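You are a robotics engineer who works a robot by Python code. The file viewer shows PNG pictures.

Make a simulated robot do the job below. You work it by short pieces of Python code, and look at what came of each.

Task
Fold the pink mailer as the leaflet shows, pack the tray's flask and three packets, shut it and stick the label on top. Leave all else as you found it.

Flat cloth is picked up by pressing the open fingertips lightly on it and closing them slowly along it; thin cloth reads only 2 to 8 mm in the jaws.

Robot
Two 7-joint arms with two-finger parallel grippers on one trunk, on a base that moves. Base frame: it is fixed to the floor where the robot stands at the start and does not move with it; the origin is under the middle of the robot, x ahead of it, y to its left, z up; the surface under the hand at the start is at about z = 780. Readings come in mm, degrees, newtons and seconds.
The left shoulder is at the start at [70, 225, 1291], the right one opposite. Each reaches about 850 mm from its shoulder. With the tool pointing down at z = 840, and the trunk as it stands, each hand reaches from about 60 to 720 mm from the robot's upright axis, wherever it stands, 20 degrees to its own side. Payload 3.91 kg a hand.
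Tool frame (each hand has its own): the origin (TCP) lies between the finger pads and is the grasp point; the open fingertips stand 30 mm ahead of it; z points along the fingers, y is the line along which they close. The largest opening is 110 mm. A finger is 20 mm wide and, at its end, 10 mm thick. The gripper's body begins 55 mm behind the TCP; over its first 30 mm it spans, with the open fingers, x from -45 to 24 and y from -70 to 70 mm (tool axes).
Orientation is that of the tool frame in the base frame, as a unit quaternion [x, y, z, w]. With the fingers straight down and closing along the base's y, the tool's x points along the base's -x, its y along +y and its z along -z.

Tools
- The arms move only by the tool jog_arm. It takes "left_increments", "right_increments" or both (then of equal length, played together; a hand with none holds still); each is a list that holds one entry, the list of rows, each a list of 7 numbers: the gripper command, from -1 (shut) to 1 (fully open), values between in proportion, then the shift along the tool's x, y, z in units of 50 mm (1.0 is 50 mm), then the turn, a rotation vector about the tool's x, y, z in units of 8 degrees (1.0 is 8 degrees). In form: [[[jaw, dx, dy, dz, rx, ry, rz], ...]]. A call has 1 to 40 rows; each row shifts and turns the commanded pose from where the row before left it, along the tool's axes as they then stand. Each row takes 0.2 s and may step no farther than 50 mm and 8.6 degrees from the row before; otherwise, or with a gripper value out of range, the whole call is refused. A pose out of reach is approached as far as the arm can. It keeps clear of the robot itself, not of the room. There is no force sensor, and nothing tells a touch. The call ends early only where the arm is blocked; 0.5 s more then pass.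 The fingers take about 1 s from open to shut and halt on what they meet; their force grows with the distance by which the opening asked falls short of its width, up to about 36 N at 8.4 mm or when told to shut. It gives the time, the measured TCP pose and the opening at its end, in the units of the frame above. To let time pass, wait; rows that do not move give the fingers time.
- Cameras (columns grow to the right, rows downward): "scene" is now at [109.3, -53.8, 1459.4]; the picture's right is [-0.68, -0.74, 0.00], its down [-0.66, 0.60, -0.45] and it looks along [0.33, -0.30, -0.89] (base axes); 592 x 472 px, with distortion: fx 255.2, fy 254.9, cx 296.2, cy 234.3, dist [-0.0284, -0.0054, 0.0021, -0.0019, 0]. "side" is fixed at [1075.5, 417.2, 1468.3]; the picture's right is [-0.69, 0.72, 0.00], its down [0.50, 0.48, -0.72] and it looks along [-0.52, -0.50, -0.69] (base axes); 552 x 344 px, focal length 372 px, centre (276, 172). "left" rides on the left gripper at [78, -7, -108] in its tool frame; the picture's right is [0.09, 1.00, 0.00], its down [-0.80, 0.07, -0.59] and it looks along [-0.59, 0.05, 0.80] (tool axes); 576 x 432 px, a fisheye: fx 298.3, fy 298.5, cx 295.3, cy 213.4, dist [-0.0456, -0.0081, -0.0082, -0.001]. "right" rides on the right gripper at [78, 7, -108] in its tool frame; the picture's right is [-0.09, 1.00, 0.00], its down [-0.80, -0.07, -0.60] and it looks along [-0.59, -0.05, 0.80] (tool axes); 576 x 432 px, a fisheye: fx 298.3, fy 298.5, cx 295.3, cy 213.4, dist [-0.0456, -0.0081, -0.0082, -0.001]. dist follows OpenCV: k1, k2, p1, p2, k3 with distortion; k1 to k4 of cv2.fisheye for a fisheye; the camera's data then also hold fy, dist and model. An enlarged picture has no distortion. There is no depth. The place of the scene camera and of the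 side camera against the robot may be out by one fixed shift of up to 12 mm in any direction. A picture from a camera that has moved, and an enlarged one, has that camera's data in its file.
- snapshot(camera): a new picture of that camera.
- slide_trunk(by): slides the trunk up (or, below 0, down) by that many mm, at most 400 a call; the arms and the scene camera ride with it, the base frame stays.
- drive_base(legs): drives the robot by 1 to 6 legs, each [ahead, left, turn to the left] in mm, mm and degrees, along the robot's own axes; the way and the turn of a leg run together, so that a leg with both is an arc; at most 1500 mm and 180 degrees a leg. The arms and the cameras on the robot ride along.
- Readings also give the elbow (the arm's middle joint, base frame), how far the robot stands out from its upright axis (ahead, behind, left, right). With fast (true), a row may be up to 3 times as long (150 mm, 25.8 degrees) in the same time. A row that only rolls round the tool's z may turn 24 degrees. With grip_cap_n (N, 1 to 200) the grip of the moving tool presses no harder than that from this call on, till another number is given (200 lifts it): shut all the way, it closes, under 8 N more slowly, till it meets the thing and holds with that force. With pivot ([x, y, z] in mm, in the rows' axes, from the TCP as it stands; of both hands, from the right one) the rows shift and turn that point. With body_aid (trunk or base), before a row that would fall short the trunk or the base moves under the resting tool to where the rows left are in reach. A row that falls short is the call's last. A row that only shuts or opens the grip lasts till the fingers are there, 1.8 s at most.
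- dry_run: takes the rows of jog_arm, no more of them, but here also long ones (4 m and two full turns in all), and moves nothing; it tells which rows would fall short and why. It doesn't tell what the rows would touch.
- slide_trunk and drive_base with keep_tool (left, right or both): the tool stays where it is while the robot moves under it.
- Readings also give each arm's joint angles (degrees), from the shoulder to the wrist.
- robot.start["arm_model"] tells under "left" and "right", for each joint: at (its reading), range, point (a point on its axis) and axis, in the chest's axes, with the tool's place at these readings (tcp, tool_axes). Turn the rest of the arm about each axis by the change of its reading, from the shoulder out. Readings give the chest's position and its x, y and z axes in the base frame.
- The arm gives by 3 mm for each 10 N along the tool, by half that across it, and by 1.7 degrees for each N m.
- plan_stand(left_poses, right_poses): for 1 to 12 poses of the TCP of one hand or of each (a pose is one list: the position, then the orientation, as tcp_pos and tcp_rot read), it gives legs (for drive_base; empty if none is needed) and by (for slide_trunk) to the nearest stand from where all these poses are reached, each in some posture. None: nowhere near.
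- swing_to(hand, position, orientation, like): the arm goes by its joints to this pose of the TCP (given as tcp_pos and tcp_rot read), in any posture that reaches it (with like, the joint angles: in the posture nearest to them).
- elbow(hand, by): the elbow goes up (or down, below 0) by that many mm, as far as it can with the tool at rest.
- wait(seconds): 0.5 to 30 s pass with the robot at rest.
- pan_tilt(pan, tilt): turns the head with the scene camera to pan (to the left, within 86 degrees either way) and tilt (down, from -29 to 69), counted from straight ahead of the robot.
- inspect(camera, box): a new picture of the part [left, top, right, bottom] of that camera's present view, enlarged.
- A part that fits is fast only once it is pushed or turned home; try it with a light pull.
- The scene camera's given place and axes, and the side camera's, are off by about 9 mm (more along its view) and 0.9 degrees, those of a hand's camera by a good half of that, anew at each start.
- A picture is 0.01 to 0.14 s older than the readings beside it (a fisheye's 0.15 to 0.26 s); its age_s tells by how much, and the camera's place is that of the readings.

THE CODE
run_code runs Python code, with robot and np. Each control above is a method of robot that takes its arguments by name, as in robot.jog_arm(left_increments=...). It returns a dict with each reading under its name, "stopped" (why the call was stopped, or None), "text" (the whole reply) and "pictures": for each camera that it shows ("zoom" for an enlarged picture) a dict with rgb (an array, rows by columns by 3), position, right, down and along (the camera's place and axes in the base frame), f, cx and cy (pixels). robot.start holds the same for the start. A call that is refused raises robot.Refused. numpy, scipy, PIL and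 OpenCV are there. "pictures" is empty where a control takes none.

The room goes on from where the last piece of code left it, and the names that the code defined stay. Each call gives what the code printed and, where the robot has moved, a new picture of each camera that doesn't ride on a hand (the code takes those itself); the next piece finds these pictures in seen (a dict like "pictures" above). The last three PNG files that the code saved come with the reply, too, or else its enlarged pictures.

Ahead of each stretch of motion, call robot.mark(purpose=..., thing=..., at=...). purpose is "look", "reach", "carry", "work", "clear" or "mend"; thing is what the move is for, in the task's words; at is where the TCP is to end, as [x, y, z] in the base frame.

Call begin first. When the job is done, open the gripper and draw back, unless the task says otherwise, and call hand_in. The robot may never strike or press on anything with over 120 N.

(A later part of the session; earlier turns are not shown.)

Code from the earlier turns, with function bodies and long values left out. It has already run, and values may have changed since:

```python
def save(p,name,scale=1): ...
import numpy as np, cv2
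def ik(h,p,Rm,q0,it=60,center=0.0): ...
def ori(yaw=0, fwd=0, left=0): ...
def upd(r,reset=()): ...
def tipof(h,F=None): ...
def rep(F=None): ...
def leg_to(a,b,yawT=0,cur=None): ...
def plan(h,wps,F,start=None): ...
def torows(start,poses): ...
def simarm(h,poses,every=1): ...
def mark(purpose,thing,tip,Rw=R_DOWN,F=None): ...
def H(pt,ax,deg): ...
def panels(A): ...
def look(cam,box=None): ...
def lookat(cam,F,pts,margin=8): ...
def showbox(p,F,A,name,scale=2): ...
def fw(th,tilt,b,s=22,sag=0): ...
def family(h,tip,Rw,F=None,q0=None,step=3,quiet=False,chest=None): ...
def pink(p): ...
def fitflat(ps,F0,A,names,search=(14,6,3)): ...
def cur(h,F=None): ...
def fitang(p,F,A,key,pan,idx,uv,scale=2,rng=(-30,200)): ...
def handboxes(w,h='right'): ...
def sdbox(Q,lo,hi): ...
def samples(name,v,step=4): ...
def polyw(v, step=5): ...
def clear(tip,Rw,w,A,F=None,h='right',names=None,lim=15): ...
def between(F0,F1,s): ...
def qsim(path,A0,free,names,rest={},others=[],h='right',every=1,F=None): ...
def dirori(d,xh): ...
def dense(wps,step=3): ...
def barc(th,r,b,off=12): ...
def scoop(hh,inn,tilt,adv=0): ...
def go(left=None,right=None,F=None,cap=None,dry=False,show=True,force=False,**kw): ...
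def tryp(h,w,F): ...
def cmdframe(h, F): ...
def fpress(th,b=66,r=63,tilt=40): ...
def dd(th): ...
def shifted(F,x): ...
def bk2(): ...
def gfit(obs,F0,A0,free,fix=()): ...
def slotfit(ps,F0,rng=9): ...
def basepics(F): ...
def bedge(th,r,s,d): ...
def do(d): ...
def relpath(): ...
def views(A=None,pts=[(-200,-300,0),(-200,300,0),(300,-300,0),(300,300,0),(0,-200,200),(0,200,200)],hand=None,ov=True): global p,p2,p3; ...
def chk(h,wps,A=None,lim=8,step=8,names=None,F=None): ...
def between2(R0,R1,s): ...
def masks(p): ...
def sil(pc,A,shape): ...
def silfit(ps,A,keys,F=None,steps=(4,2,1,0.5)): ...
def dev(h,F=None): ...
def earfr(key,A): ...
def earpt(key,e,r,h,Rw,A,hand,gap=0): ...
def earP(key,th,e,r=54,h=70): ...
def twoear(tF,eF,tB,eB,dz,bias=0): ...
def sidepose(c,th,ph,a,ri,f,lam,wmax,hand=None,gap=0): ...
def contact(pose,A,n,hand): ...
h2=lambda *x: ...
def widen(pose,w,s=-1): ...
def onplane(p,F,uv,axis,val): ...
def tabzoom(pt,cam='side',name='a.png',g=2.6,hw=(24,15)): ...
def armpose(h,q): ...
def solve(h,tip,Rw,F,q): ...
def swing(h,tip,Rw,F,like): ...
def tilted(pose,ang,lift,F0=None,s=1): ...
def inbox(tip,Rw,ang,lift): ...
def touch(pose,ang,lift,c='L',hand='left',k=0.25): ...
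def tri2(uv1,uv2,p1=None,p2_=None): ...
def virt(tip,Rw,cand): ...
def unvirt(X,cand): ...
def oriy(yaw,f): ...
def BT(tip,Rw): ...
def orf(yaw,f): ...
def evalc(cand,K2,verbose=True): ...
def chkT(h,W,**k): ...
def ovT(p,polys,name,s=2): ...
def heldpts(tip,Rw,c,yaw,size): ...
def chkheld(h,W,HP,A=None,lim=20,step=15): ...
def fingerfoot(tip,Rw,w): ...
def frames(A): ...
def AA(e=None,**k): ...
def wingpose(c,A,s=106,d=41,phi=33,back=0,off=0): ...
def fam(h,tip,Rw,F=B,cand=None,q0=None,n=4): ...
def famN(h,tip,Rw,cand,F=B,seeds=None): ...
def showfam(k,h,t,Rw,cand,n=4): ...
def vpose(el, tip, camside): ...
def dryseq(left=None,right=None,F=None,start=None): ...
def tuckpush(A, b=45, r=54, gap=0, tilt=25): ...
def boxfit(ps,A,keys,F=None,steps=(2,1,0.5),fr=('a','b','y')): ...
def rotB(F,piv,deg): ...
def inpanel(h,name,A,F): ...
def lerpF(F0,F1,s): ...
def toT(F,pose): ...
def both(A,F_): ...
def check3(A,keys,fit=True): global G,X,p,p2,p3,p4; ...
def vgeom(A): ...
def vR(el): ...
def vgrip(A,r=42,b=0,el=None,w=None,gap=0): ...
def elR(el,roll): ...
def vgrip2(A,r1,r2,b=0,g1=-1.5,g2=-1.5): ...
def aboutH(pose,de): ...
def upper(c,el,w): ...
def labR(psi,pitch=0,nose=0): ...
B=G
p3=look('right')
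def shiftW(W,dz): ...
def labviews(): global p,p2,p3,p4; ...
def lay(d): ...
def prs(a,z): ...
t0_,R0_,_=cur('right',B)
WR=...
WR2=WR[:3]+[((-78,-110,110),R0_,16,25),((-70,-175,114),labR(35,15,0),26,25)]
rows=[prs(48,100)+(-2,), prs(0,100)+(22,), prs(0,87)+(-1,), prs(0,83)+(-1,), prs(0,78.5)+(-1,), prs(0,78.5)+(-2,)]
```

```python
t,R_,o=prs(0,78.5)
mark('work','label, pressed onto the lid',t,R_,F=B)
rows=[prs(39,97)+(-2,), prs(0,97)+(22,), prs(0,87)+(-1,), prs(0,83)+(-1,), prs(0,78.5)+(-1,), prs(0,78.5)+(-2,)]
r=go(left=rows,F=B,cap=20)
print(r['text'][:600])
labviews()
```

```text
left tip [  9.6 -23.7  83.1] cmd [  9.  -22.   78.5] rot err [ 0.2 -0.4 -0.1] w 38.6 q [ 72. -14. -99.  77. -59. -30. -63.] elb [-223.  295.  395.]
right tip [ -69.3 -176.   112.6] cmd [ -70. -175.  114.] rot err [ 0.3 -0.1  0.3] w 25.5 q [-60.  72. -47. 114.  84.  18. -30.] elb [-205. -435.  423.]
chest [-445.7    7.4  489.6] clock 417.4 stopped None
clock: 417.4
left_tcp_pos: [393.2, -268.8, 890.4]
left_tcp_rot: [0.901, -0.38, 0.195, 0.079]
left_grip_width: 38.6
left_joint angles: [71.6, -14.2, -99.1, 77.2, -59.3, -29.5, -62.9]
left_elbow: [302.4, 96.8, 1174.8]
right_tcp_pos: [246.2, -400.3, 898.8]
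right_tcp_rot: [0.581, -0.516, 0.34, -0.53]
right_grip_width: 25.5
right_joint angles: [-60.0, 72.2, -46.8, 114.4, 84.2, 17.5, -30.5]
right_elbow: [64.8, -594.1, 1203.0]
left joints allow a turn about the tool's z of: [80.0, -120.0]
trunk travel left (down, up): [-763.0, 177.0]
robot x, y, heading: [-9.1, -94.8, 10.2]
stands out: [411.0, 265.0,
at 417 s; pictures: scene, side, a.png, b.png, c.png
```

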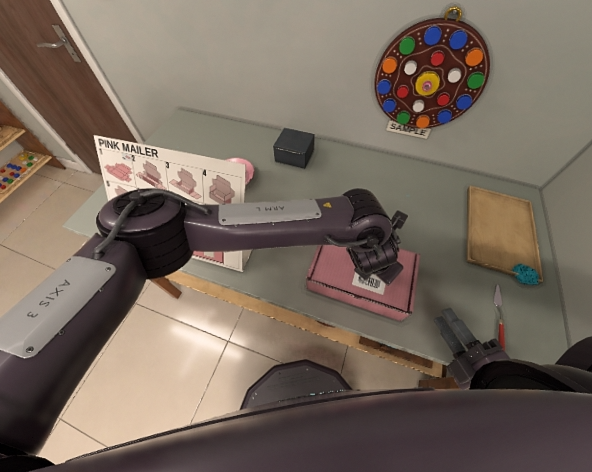

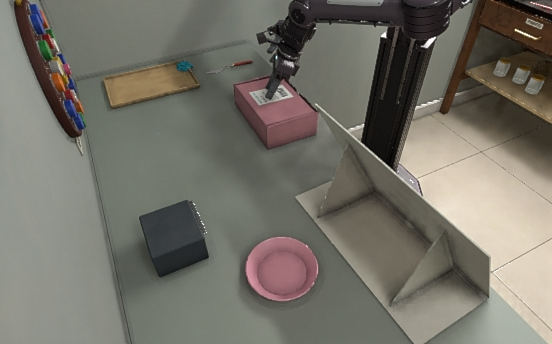

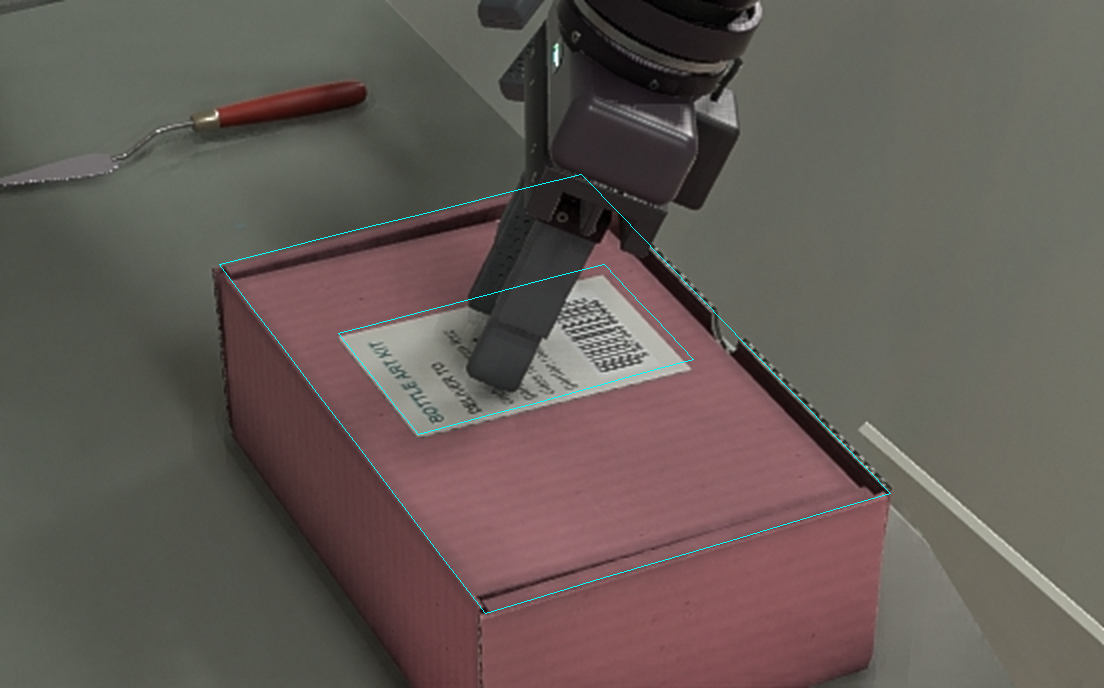

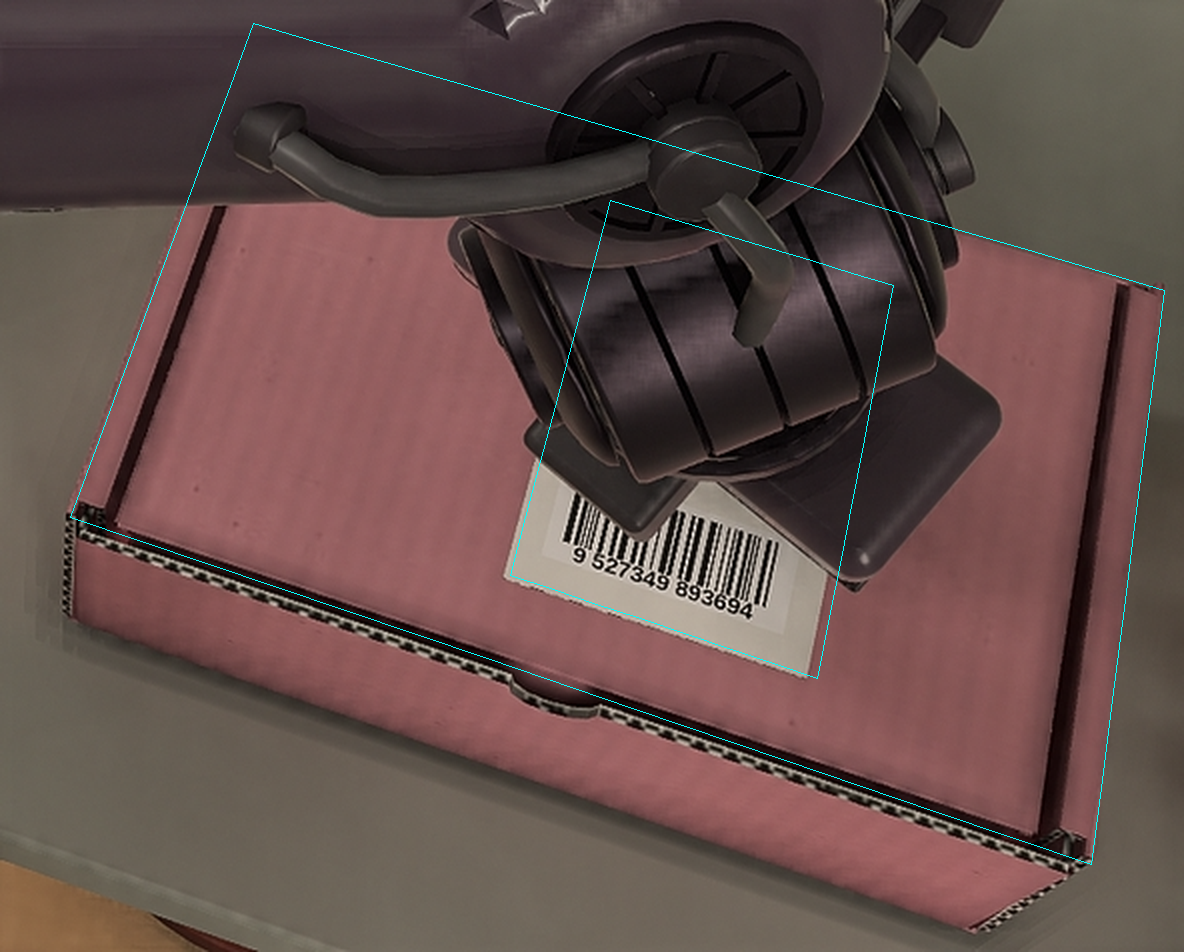

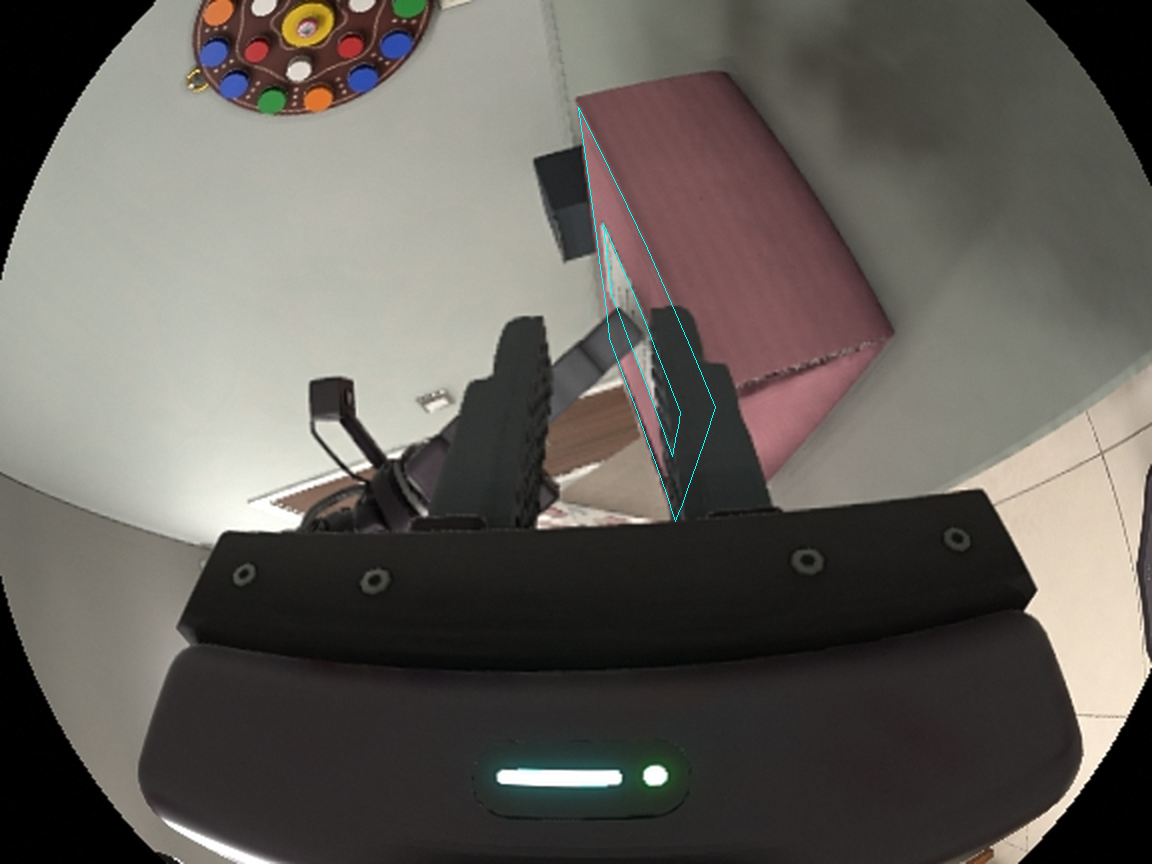

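```python
t,R_,o=prs(-38,78.0)
mark('work','label, pressed onto the lid',t,R_,F=B)
rows=[prs(0,96)+(-2,), prs(-38,96)+(22,), prs(-38,86)+(-1,), prs(-38,82)+(-1,), prs(-38,78.0)+(-1,), prs(-38,78.0)+(-2,)]
r=go(left=rows,F=B,cap=20)
labviews()
```

```text
left tip [-28.5 -22.6  82.8] cmd [-29. -22.  78.] rot err [ 0.2 -0.3 -0.1] w 38.5 q [  71.  -11. -100.   86.  -61.  -34.  -58.] elb [-229.  310.  390.]
right tip [ -69.1 -176.1  112.5] cmd [ -70. -175.  114.] rot err [ 0.3 -0.2  0.3] w 25.5 q [-60.  72. -47. 114.  84.  18. -30.] elb [-203. -434.  423.]
chest [-445.5    7.3  489.6] clock 419.3 stopped None
at 419 s; pictures: scene, side, a.png, b.png, c.png
```

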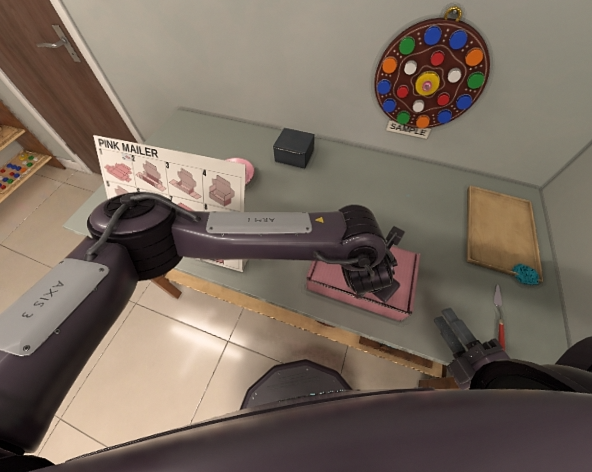

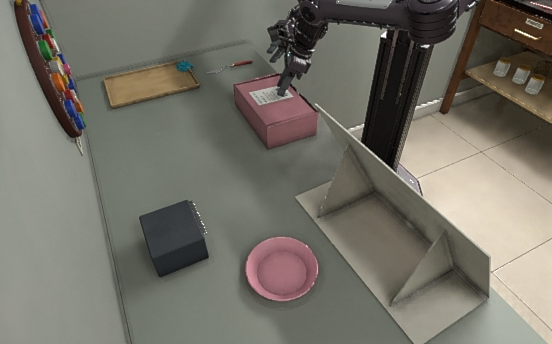

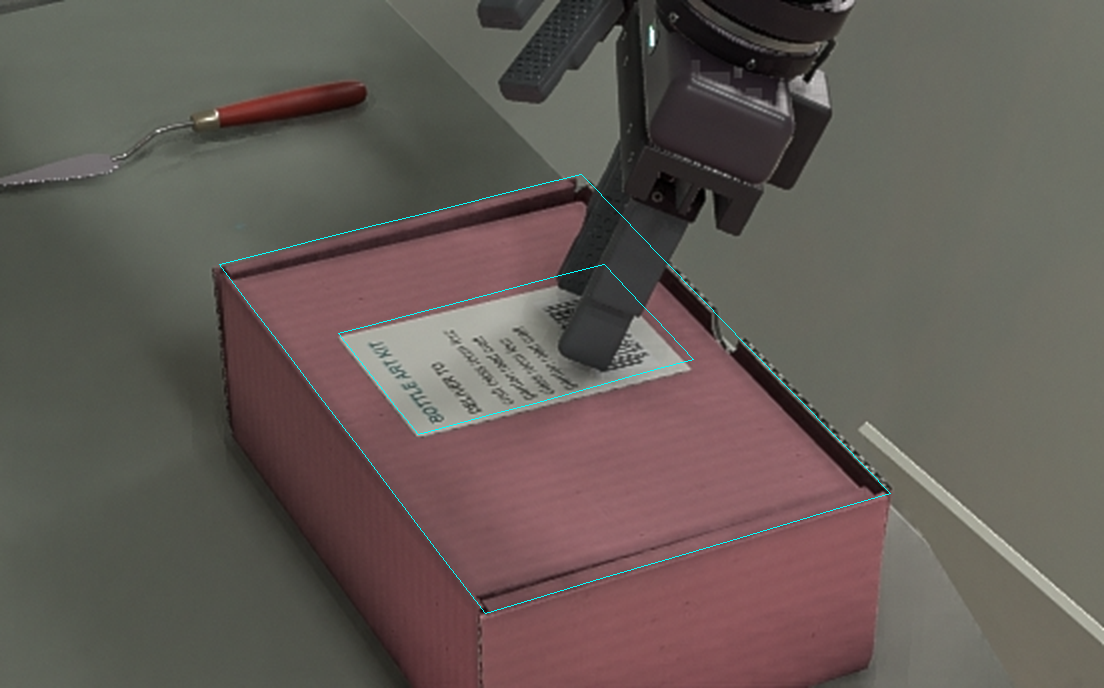

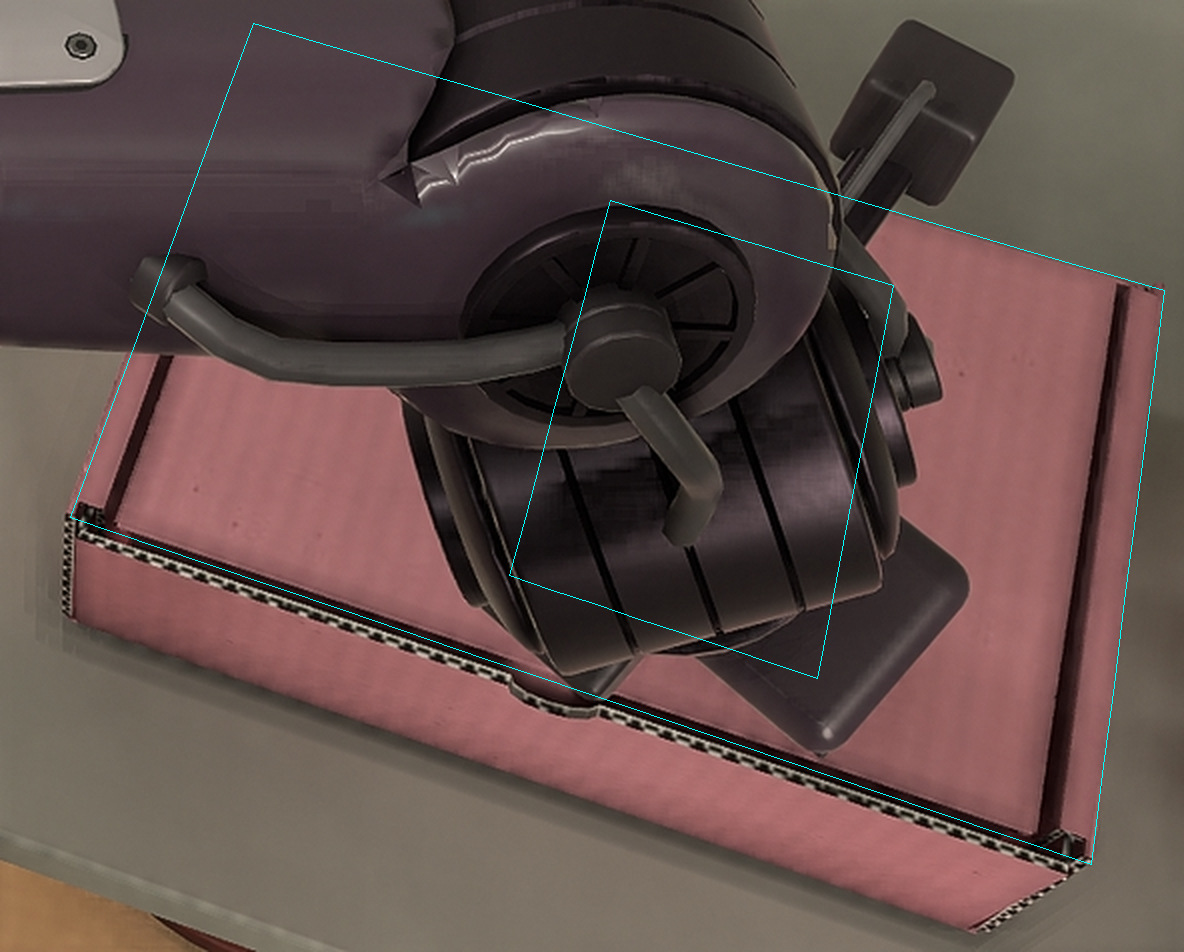

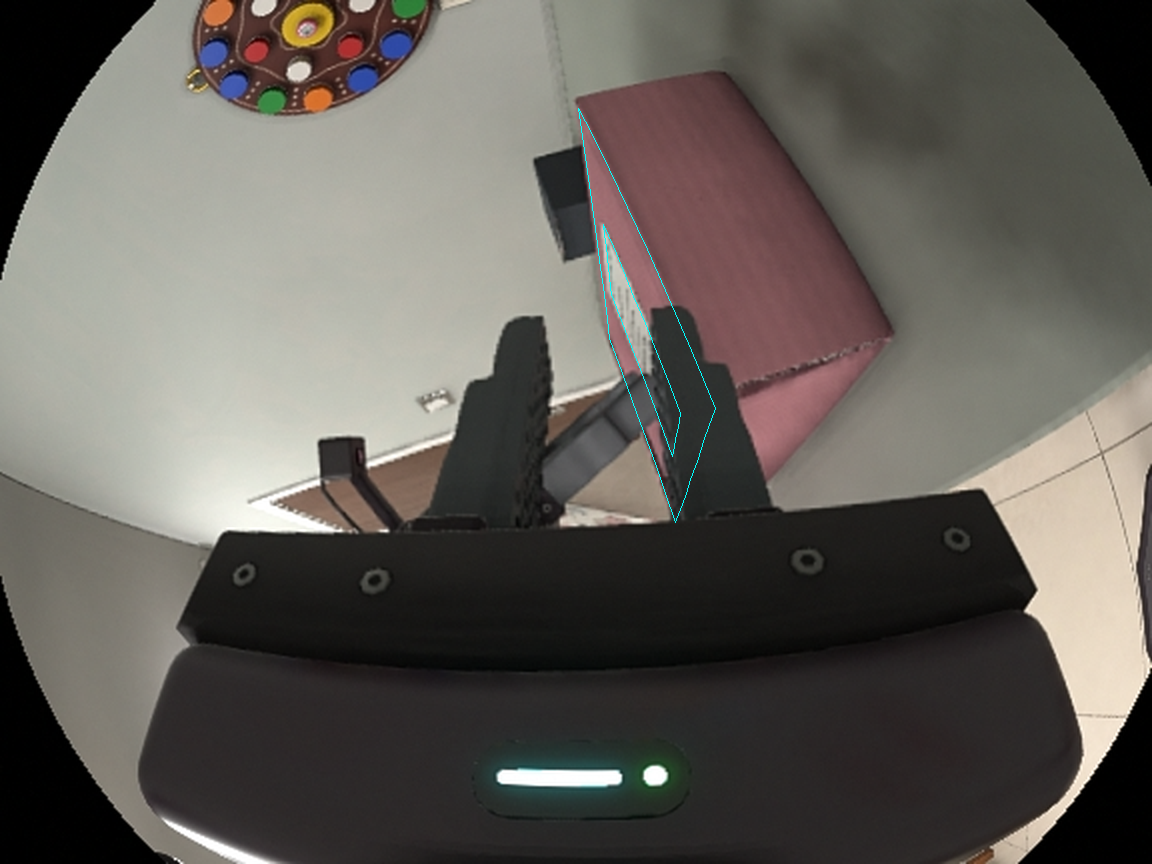

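```python
tl,Rl,_=cur('left',B)
mark('clear','pink mailer, label stuck on',np.array([-70,130,205.]),Rl,F=B)
r=robot.slide_trunk(by=110)
upd(r,('left','right'))
print(r['stopped']); rep(B)
tl,Rl,ol=cur('left',B); tr,Rr,orr=cur('right',B)
print(tl,tr,ol,orr)
for tgt in ([-70,130,205],[-50,140,200],[-90,100,210]):
    try:
        print(tgt, go(left=[(np.array(tgt,float),Rl,110,35)],right=[(tr+np.array([-10,-10,5.]),Rr,110,-5)],F=B,dry=True))
    except Exception as e: print(tgt,e)
```

```text
None
left tip [-29.1 -23.2 187.5] cmd [-29.1 -23.2 187.5] rot err [0. 0. 0.] w 38.5 q [  70.  -11. -100.   86.  -61.  -33.  -58.] elb [-230.  310.  495.]
right tip [ -68.5 -176.3  221.7] cmd [ -68.5 -176.3  221.7] rot err [ 0. -0. -0.] w 25.5 q [-62.  72. -45. 115.  84.  18. -31.] elb [-207. -437.  538.]
chest [-445.     6.9  596.6] clock 421.2 stopped None
[-29.1 -23.2 187.5] [ -68.5 -176.3  221.7] 38.0 26.0
5 rows; right hand would fall short: row 5 (row 5: joint 1, 5 at its end (1 is at the shoulder); short by 5.0 mm and 0.0 degrees; the last pose is in reach with the trunk moved by 50.0 mm; with body_aid the robot looks for a place from which the rows are in reach)
left max ik err 0.0 end q [ 75.  19. -99. 110. -59. -30. -65.] elb [-304.  448.  520.]
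right max ik err 13.4 end q [-63.  70. -43. 114.  83.  20. -31.] elb [-217. -439.  532.]
[-70, 130, 205] {'left': [[array([ 360.5, -223.2,  998.4]), array([[ 0.6, -0.7,  0.3],
       [-0.7, -0.7, -0.3],
       [ 0.4,  0. , -0.9]]), np.float64(52.4)], [array([ 363.6, -191.7, 1001.9]), array([[ 0.6, -0.7,  0.3],
       [-0.7, -0.7, -0.3],
       [ 0.4,  0. , -0.9]]), np.float64(66.8)], [array([ 366.7, -160.1, 1005.4]), array([[ 0.6, -0.7,  0.3],
       [-0.7, -0.7, -0.3],
       [ 0.4,  0. , -0.9]]), np.float64(81.19999999999999)], [array([ 369.9, -128.5, 1008.9]), array([[ 0.6, -0.7,  0.3],
       [-0.7, -0.7, -0.3],
       [ 0.4,  0. , -0.9]]), np.float64(95.6)], [array([ 373. ,  -97. , 1012.4]), array([[ 0.6, -0.7,  0.3],
       [-0.7, -0.7, -0.3],
       [ 0.4,  0. , -0.9]]), np.float64(110.0)]], 'right': [[array([ 244.2, -402. , 1008.9]), array([[ 0.2, -0.2,  0.9],
       [-1. ,  0.1,  0.3],
       [-0.2, -1. , -0.2]]), np.float64(42.8)], [array([ 241.6, -403.1, 1009.9]), array([[ 0.2, -0.2,  0.9],
       [-1. ,  0.1,  0.3],
       [-0.2, -1. , -0.2]]), np.float64(59.6)], [array([ 239.1, -404.3, 1010.9]), array([[ 0.2, -0.2,  0.9],
       [-1. ,  0.1,  0.3],
       [-0.2, -1. , -0.2]]), np.float64(76.4)], [array([ 236.5, -405.5, 1011.9]), array([[ 0.2, -0.2,  0.9],
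       [-1. ,  0.1,  0.3],
       [-0.2, -1. , -0.2]]), np.float64(93.2)], [array([ 233.9, -406.6, 1012.9]), array([[ 0.2, -0.2,  0.9],
       [-1. ,  0.1,  0.3],
       [-0.2, -1. , -0.2]]), np.float64(110.0)]]}
5 rows; right hand would fall short: row 5 (row 5: joint 1, 5 at its end (1 is at the shoulder); short by 5.0 mm and 0.0 degrees; the last pose is in reach with the trunk moved by 50.0 mm; with body_aid the robot looks for a place from which the rows are in reach)
left max ik err 0.0 end q [ 75.  19. -99. 106. -57. -28. -68.] elb [-302.  447.  521.]
right max ik err 13.4 end q [-63.  70. -43. 114.  83.  20. -31.] elb [-217. -439.  532.]
[-50, 140, 200] {'left': [[array([ 365. , -222.8,  997.4]), array([[ 0.6, -0.7,  0.3],
       [-0.7, -0.7, -0.3],
       [ 0.4,  0. , -0.9]]), np.float64(52.4)], [array([ 372.5, -190.7,  999.9]), array([[ 0.6, -0.7,  0.3],
       [-0.7, -0.7, -0.3],
       [ 0.4,  0. , -0.9]]), np.float64(66.8)], [array([ 380.1, -158.7, 1002.4]), array([[ 0.6, -0.7,  0.3],
       [-0.7, -0.7, -0.3],
       [ 0.4,  0. , -0.9]]), np.float64(81.19999999999999)], [array([ 387.7, -126.7, 1004.9]), array([[ 0.6, -0.7,  0.3],
       [-0.7, -0.7, -0.3],
       [ 0.4,  0. , -0.9]]), np.float64(95.6)], [array([ 395.2,  -94.6, 1007.4]), array([[ 0.6, -0.7,  0.3],
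       [-0.7, -0.7, -0.3],
       [ 0.4,  0. , -0.9]]), np.float64(110.0)]], 'right': [[array([ 244.2, -402. , 1008.9]), array([[ 0.2, -0.2,  0.9],
       [-1. ,  0.1,  0.3],
       [-0.2, -1. , -0.2]]), np.float64(42.8)], [array([ 241.6, -403.1, 1009.9]), array([[ 0.2, -0.2,  0.9],
       [-1. ,  0.1,  0.3],
       [-0.2, -1. , -0.2]]), np.float64(59.6)], [array([ 239.1, -404.3, 1010.9]), array([[ 0.2, -0.2,  0.9],
       [-1. ,  0.1,  0.3],
       [-0.2, -1. , -0.2]]), np.float64(76.4)], [array([ 236.5, -405.5, 1011.9]), array([[ 0.2, -0.2,  0.9],
       [-1. ,  0.1,  0.3],
       [-0.2, -1. , -0.2]]), np.float64(93.2)], [array([ 233.9, -406.6, 1012.9]), array([[ 0.2, -0.2,  0.9],
       [-1. ,  0.1,  0.3],
       [-0.2, -1. , -0.2]]), np.float64(110.0)]]}
5 rows; right hand would fall short: row 5 (row 5: joint 1, 5 at its end (1 is at the shoulder); short by 5.0 mm and 0.0 degrees; the last pose is in reach with the trunk moved by 50.0 mm; with body_aid the robot looks for a place from which the rows are in reach)
left max ik err 0.0 end q [ 74.  15. -99. 113. -63. -33. -58.] elb [-291.  432.  514.]
right max ik err 13.4 end q [-63.  70. -43. 114.  83.  20. -31.] elb [-217. -439.  532.]
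[-90, 100, 210] {'left': [[array([ 354. , -220.6, 1000.5]), array([[ 0.6, -0.7,  0.3],
       [-0.7, -0.7, -0.3],
       [ 0.4,  0. , -0.9]]), np.float64(56.0)], [array([ 350.6, -186.4, 1006.2]), array([[ 0.6, -0.7,  0.3],
       [-0.7, -0.7, -0.3],
       [ 0.4,  0. , -0.9]]), np.float64(74.0)], [array([ 347.1, -152.2, 1011.8]), array([[ 0.6, -0.7,  0.3],
       [-0.7, -0.7, -0.3],
       [ 0.4,  0. , -0.9]]), np.float64(92.0)], [array([ 343.7, -118. , 1017.4]), array([[ 0.6, -0.7,  0.3],
       [-0.7, -0.7, -0.3],
       [ 0.4,  0. , -0.9]]), np.float64(110.0)], [array([ 343.7, -118. , 1017.4]), array([[ 0.6, -0.7,  0.3],
       [-0.7, -0.7, -0.3],
       [ 0.4,  0. , -0.9]]), np.float64(110.0)]], 'right': [[array([ 244.2, -402. , 1008.9]), array([[ 0.2, -0.2,  0.9],
       [-1. ,  0.1,  0.3],
       [-0.2, -1. , -0.2]]), np.float64(42.8)], [array([ 241.6, -403.1, 1009.9]), array([[ 0.2, -0.2,  0.9],
       [-1. ,  0.1,  0.3],
       [-0.2, -1. , -0.2]]), np.float64(59.6)], [array([ 239.1, -404.3, 1010.9]), array([[ 0.2, -0.2,  0.9],
       [-1. ,  0.1,  0.3],
       [-0.2, -1. , -0.2]]), np.float64(76.4)], [array([ 236.5, -405.5, 1011.9]), array([[ 0.2, -0.2,  0.9],
       [-1. ,  0.1,  0.3],
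       [-0.2, -1. , -0.2]]), np.float64(93.2)], [array([ 233.9, -406.6, 1012.9]), array([[ 0.2, -0.2,  0.9],
       [-1. ,  0.1,  0.3],
       [-0.2, -1. , -0.2]]), np.float64(110.0)]]}
at 421 s; pictures: scene, side
```

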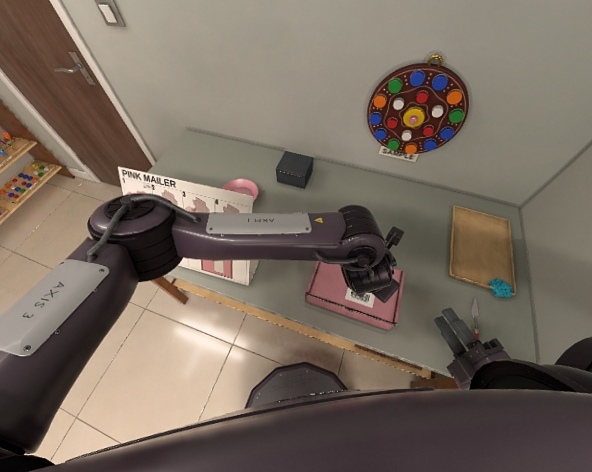

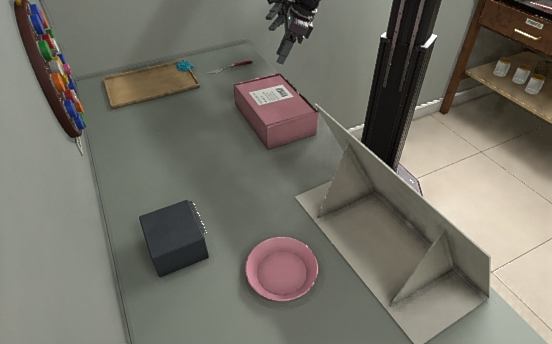

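```python
r=go(left=[(np.array([-70,130,210.]),Rl,110,35)],right=[(tr,Rr,110,-5)],F=B,cap=200)
labviews()
```

```text
left tip [-69.7 126.8 210.7] cmd [-70. 130. 210.] rot err [-0.1 -0.1  0.1] w 110.2 q [ 75.  19. -99. 110. -60. -30. -63.] elb [-300.  447.  519.]
right tip [ -70.3 -175.7  222.6] cmd [ -68.5 -176.3  221.7] rot err [0.1 0.4 0.2] w 110.1 q [-62.  73. -45. 115.  84.  18. -30.] elb [-205. -438.  534.]
chest [-446.8    9.1  595.1] clock 422.7 stopped None
at 423 s; pictures: scene, side, a.png, b.png, c.png
```

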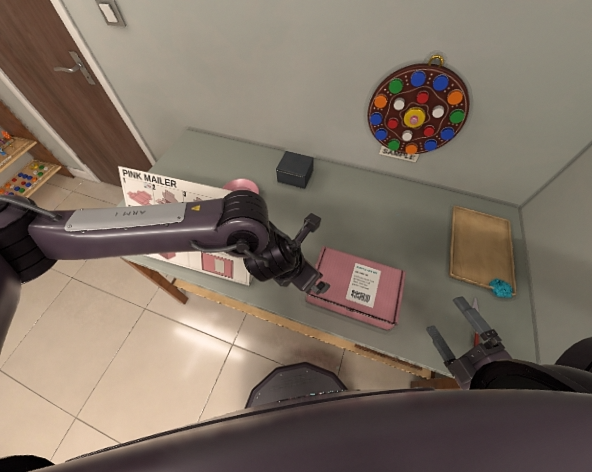

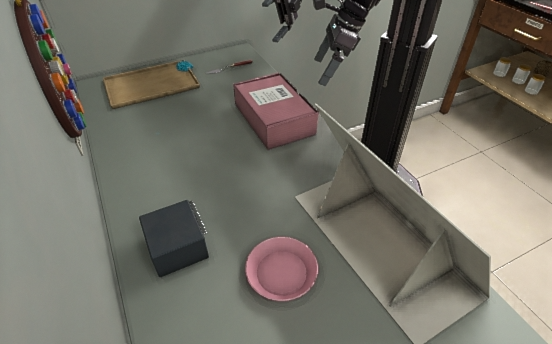

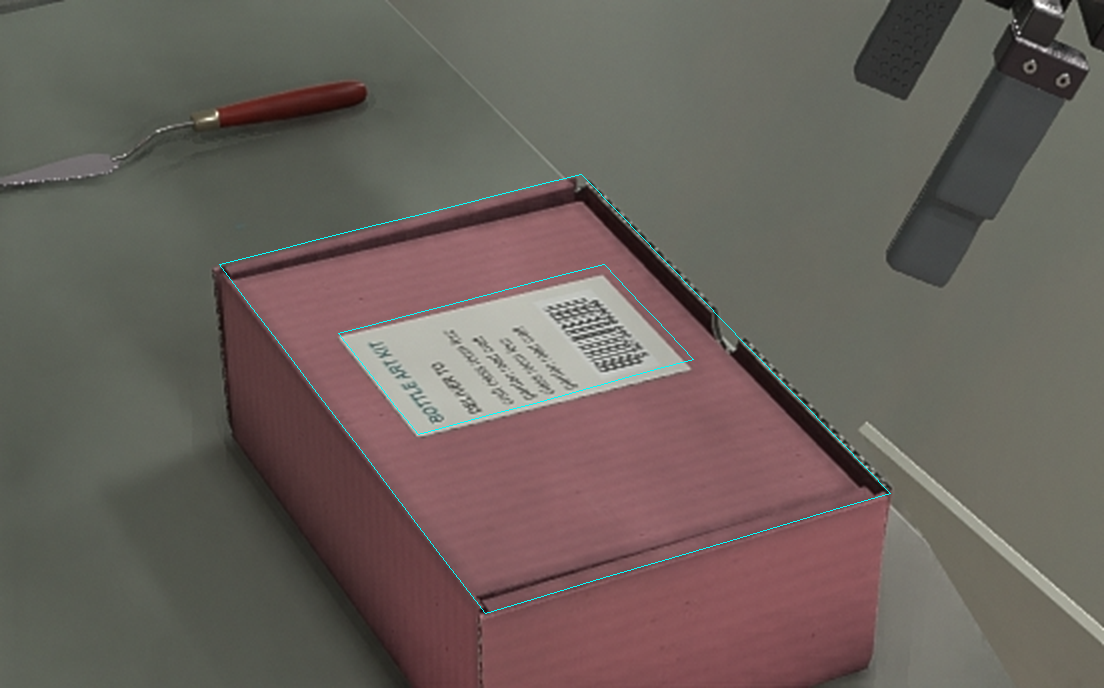

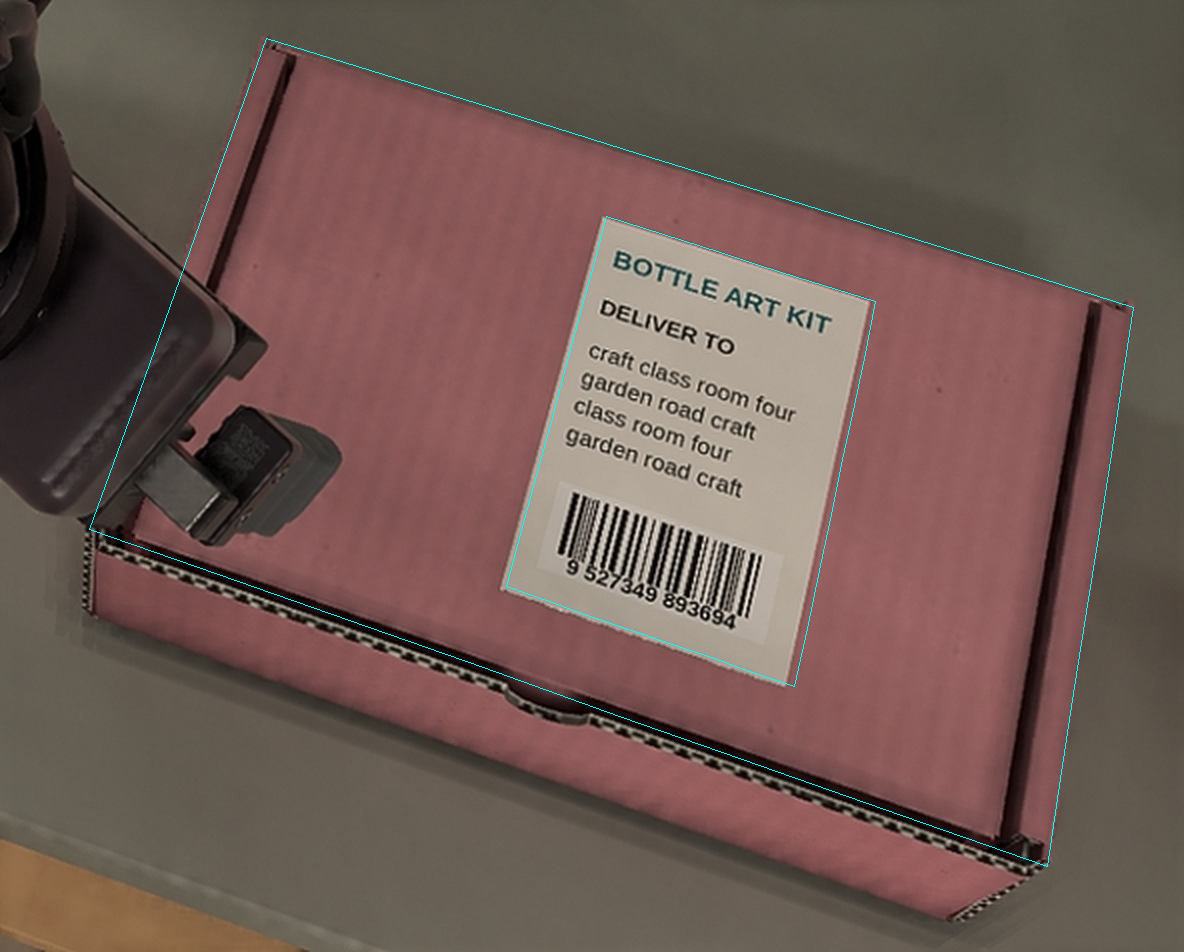

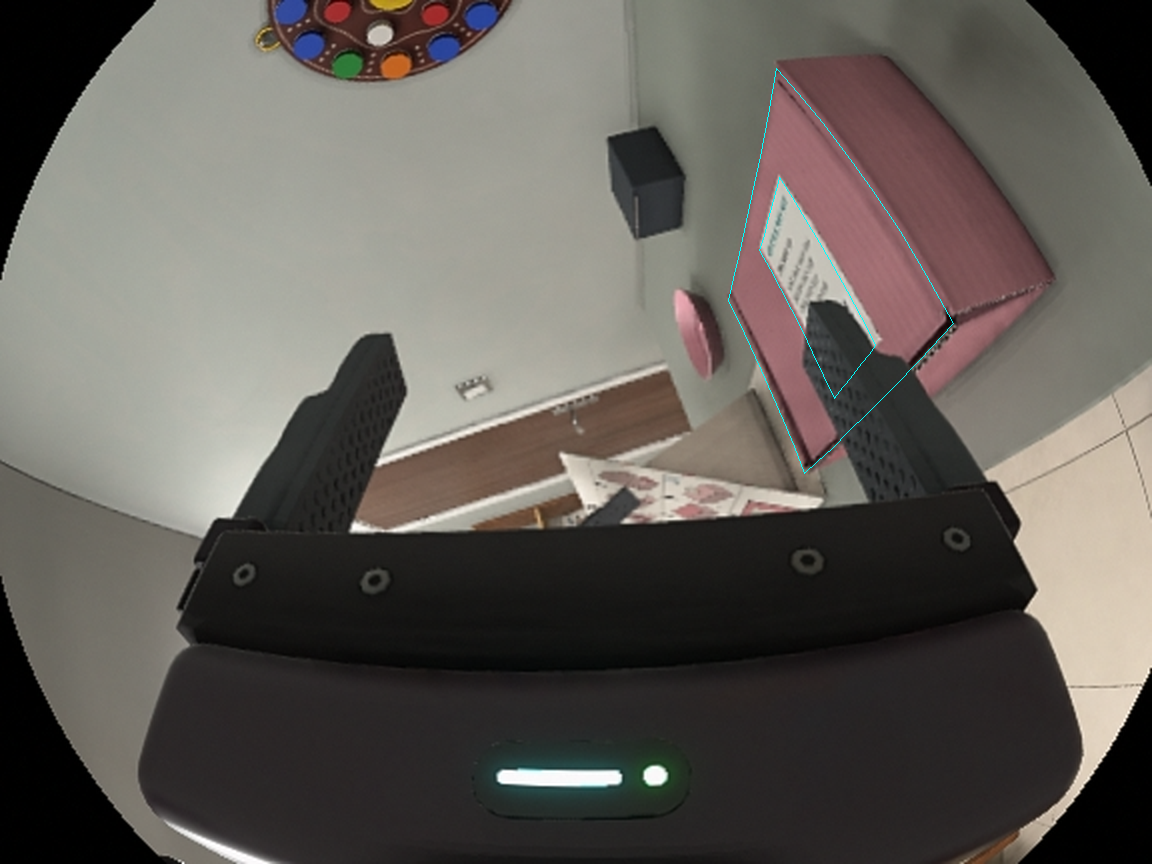

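```python
from PIL import Image
a0=robot.inspect(camera='side',box=[215,60,335,155])['pictures']['zoom']['rgb']
robot.wait(seconds=3)
a1=robot.inspect(camera='side',box=[215,60,335,155])['pictures']['zoom']['rgb']
s1=robot.snapshot(camera='side')['pictures']['side']['rgb']
s0=robot.start['pictures']['side']['rgb']
Image.fromarray(np.vstack([s0,s1]).astype(np.uint8)).resize((1104,1376),Image.LANCZOS).save('a.png')
Image.fromarray(np.hstack([a0,a1]).astype(np.uint8)).save('b.png')
l=robot.snapshot(camera='left')['pictures']['left']['rgb']
Image.fromarray(l.astype(np.uint8)).resize((1152,864),Image.LANCZOS).save('c.png')
```

```text
at 426 s; pictures: scene, side, a.png, b.png, c.png
```

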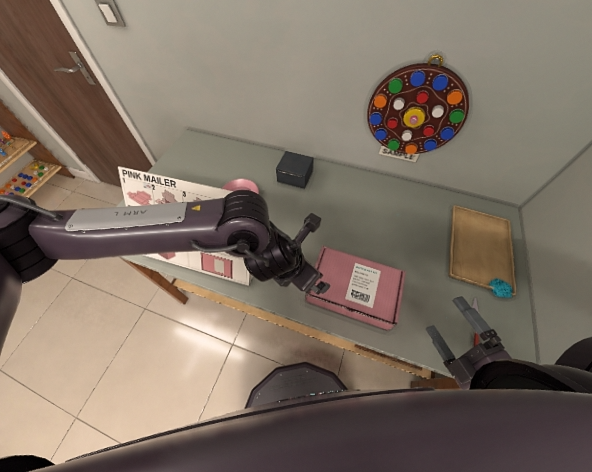

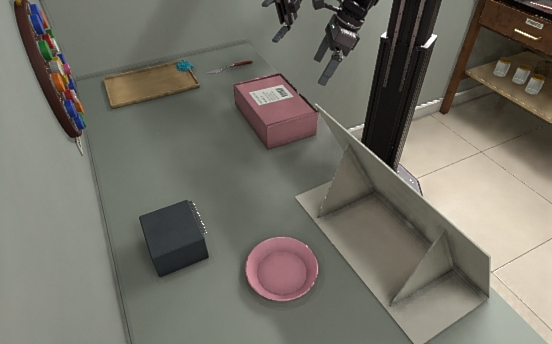

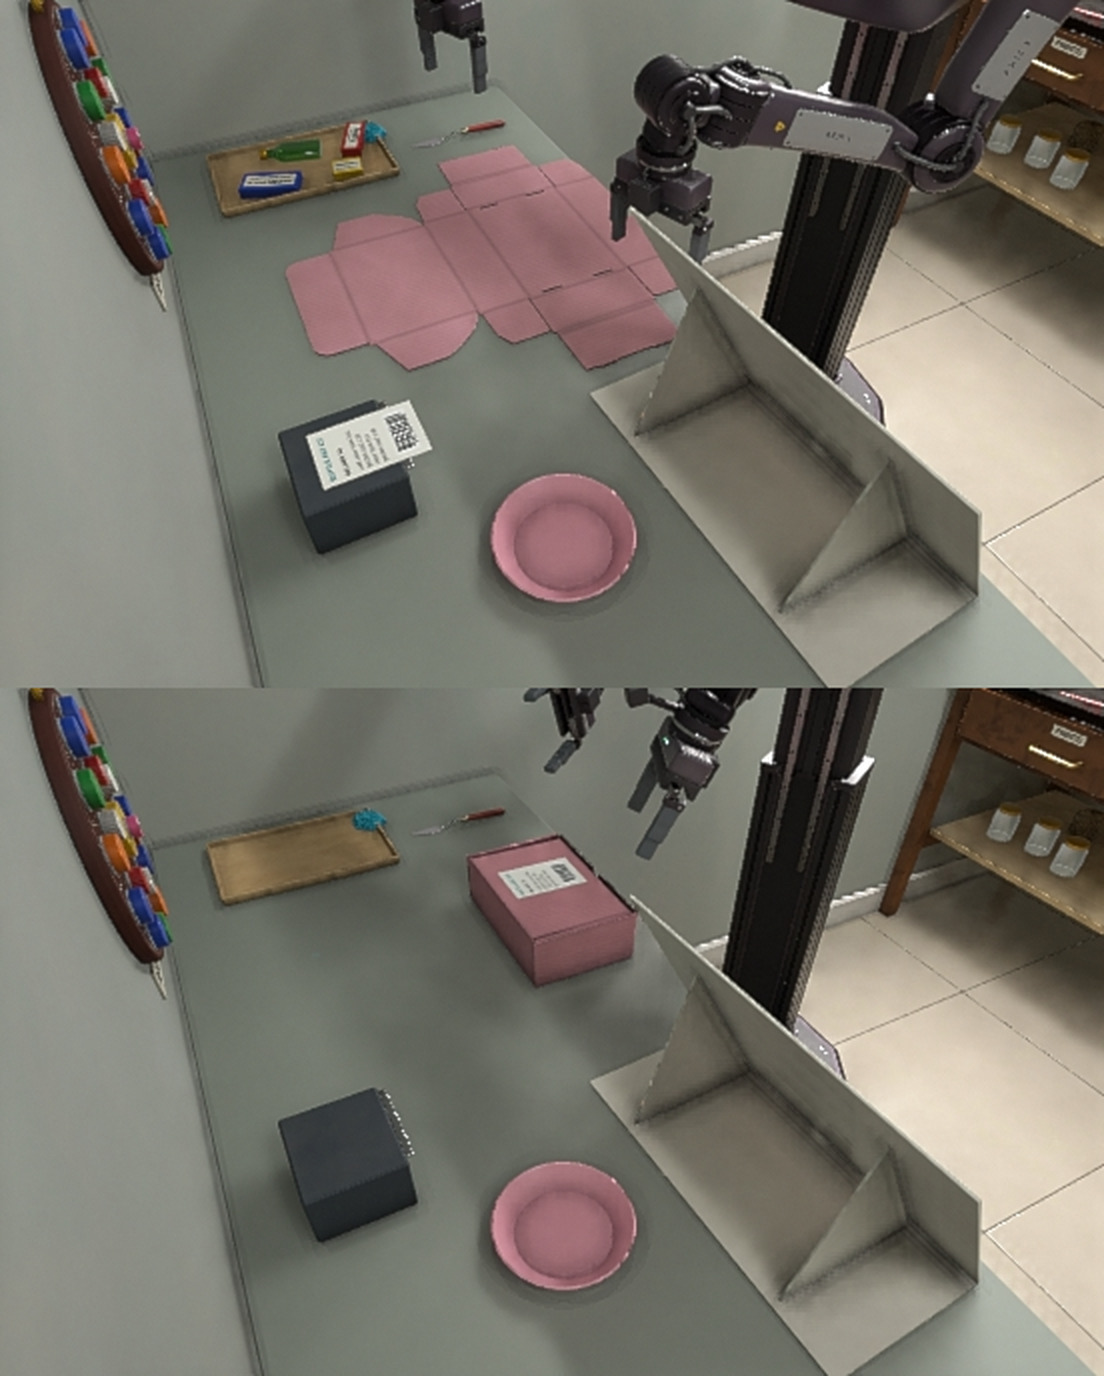

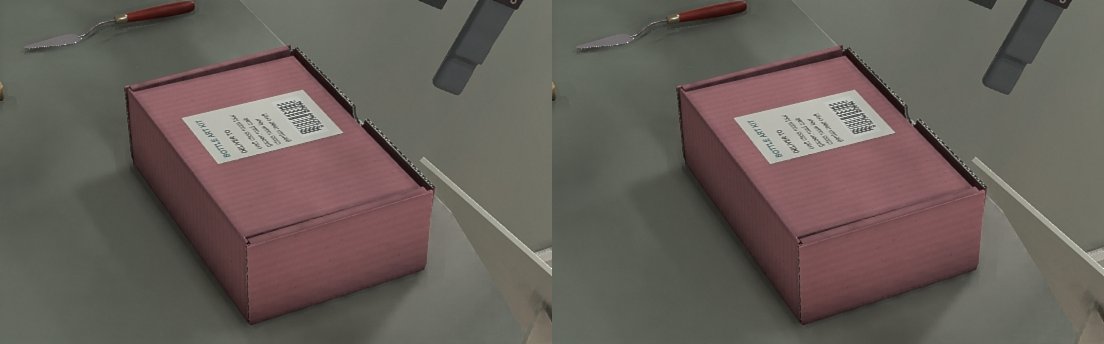

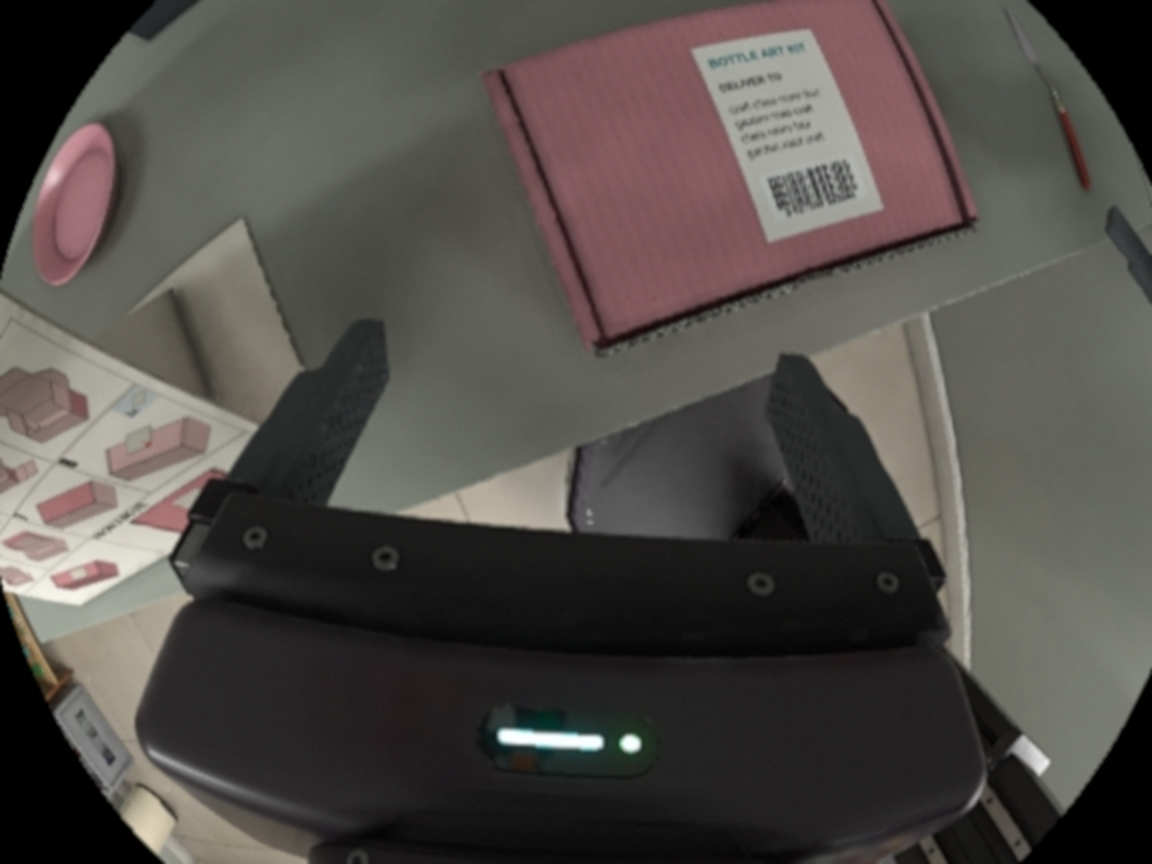

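Request:
hand_in()

```text
Handed in.
```

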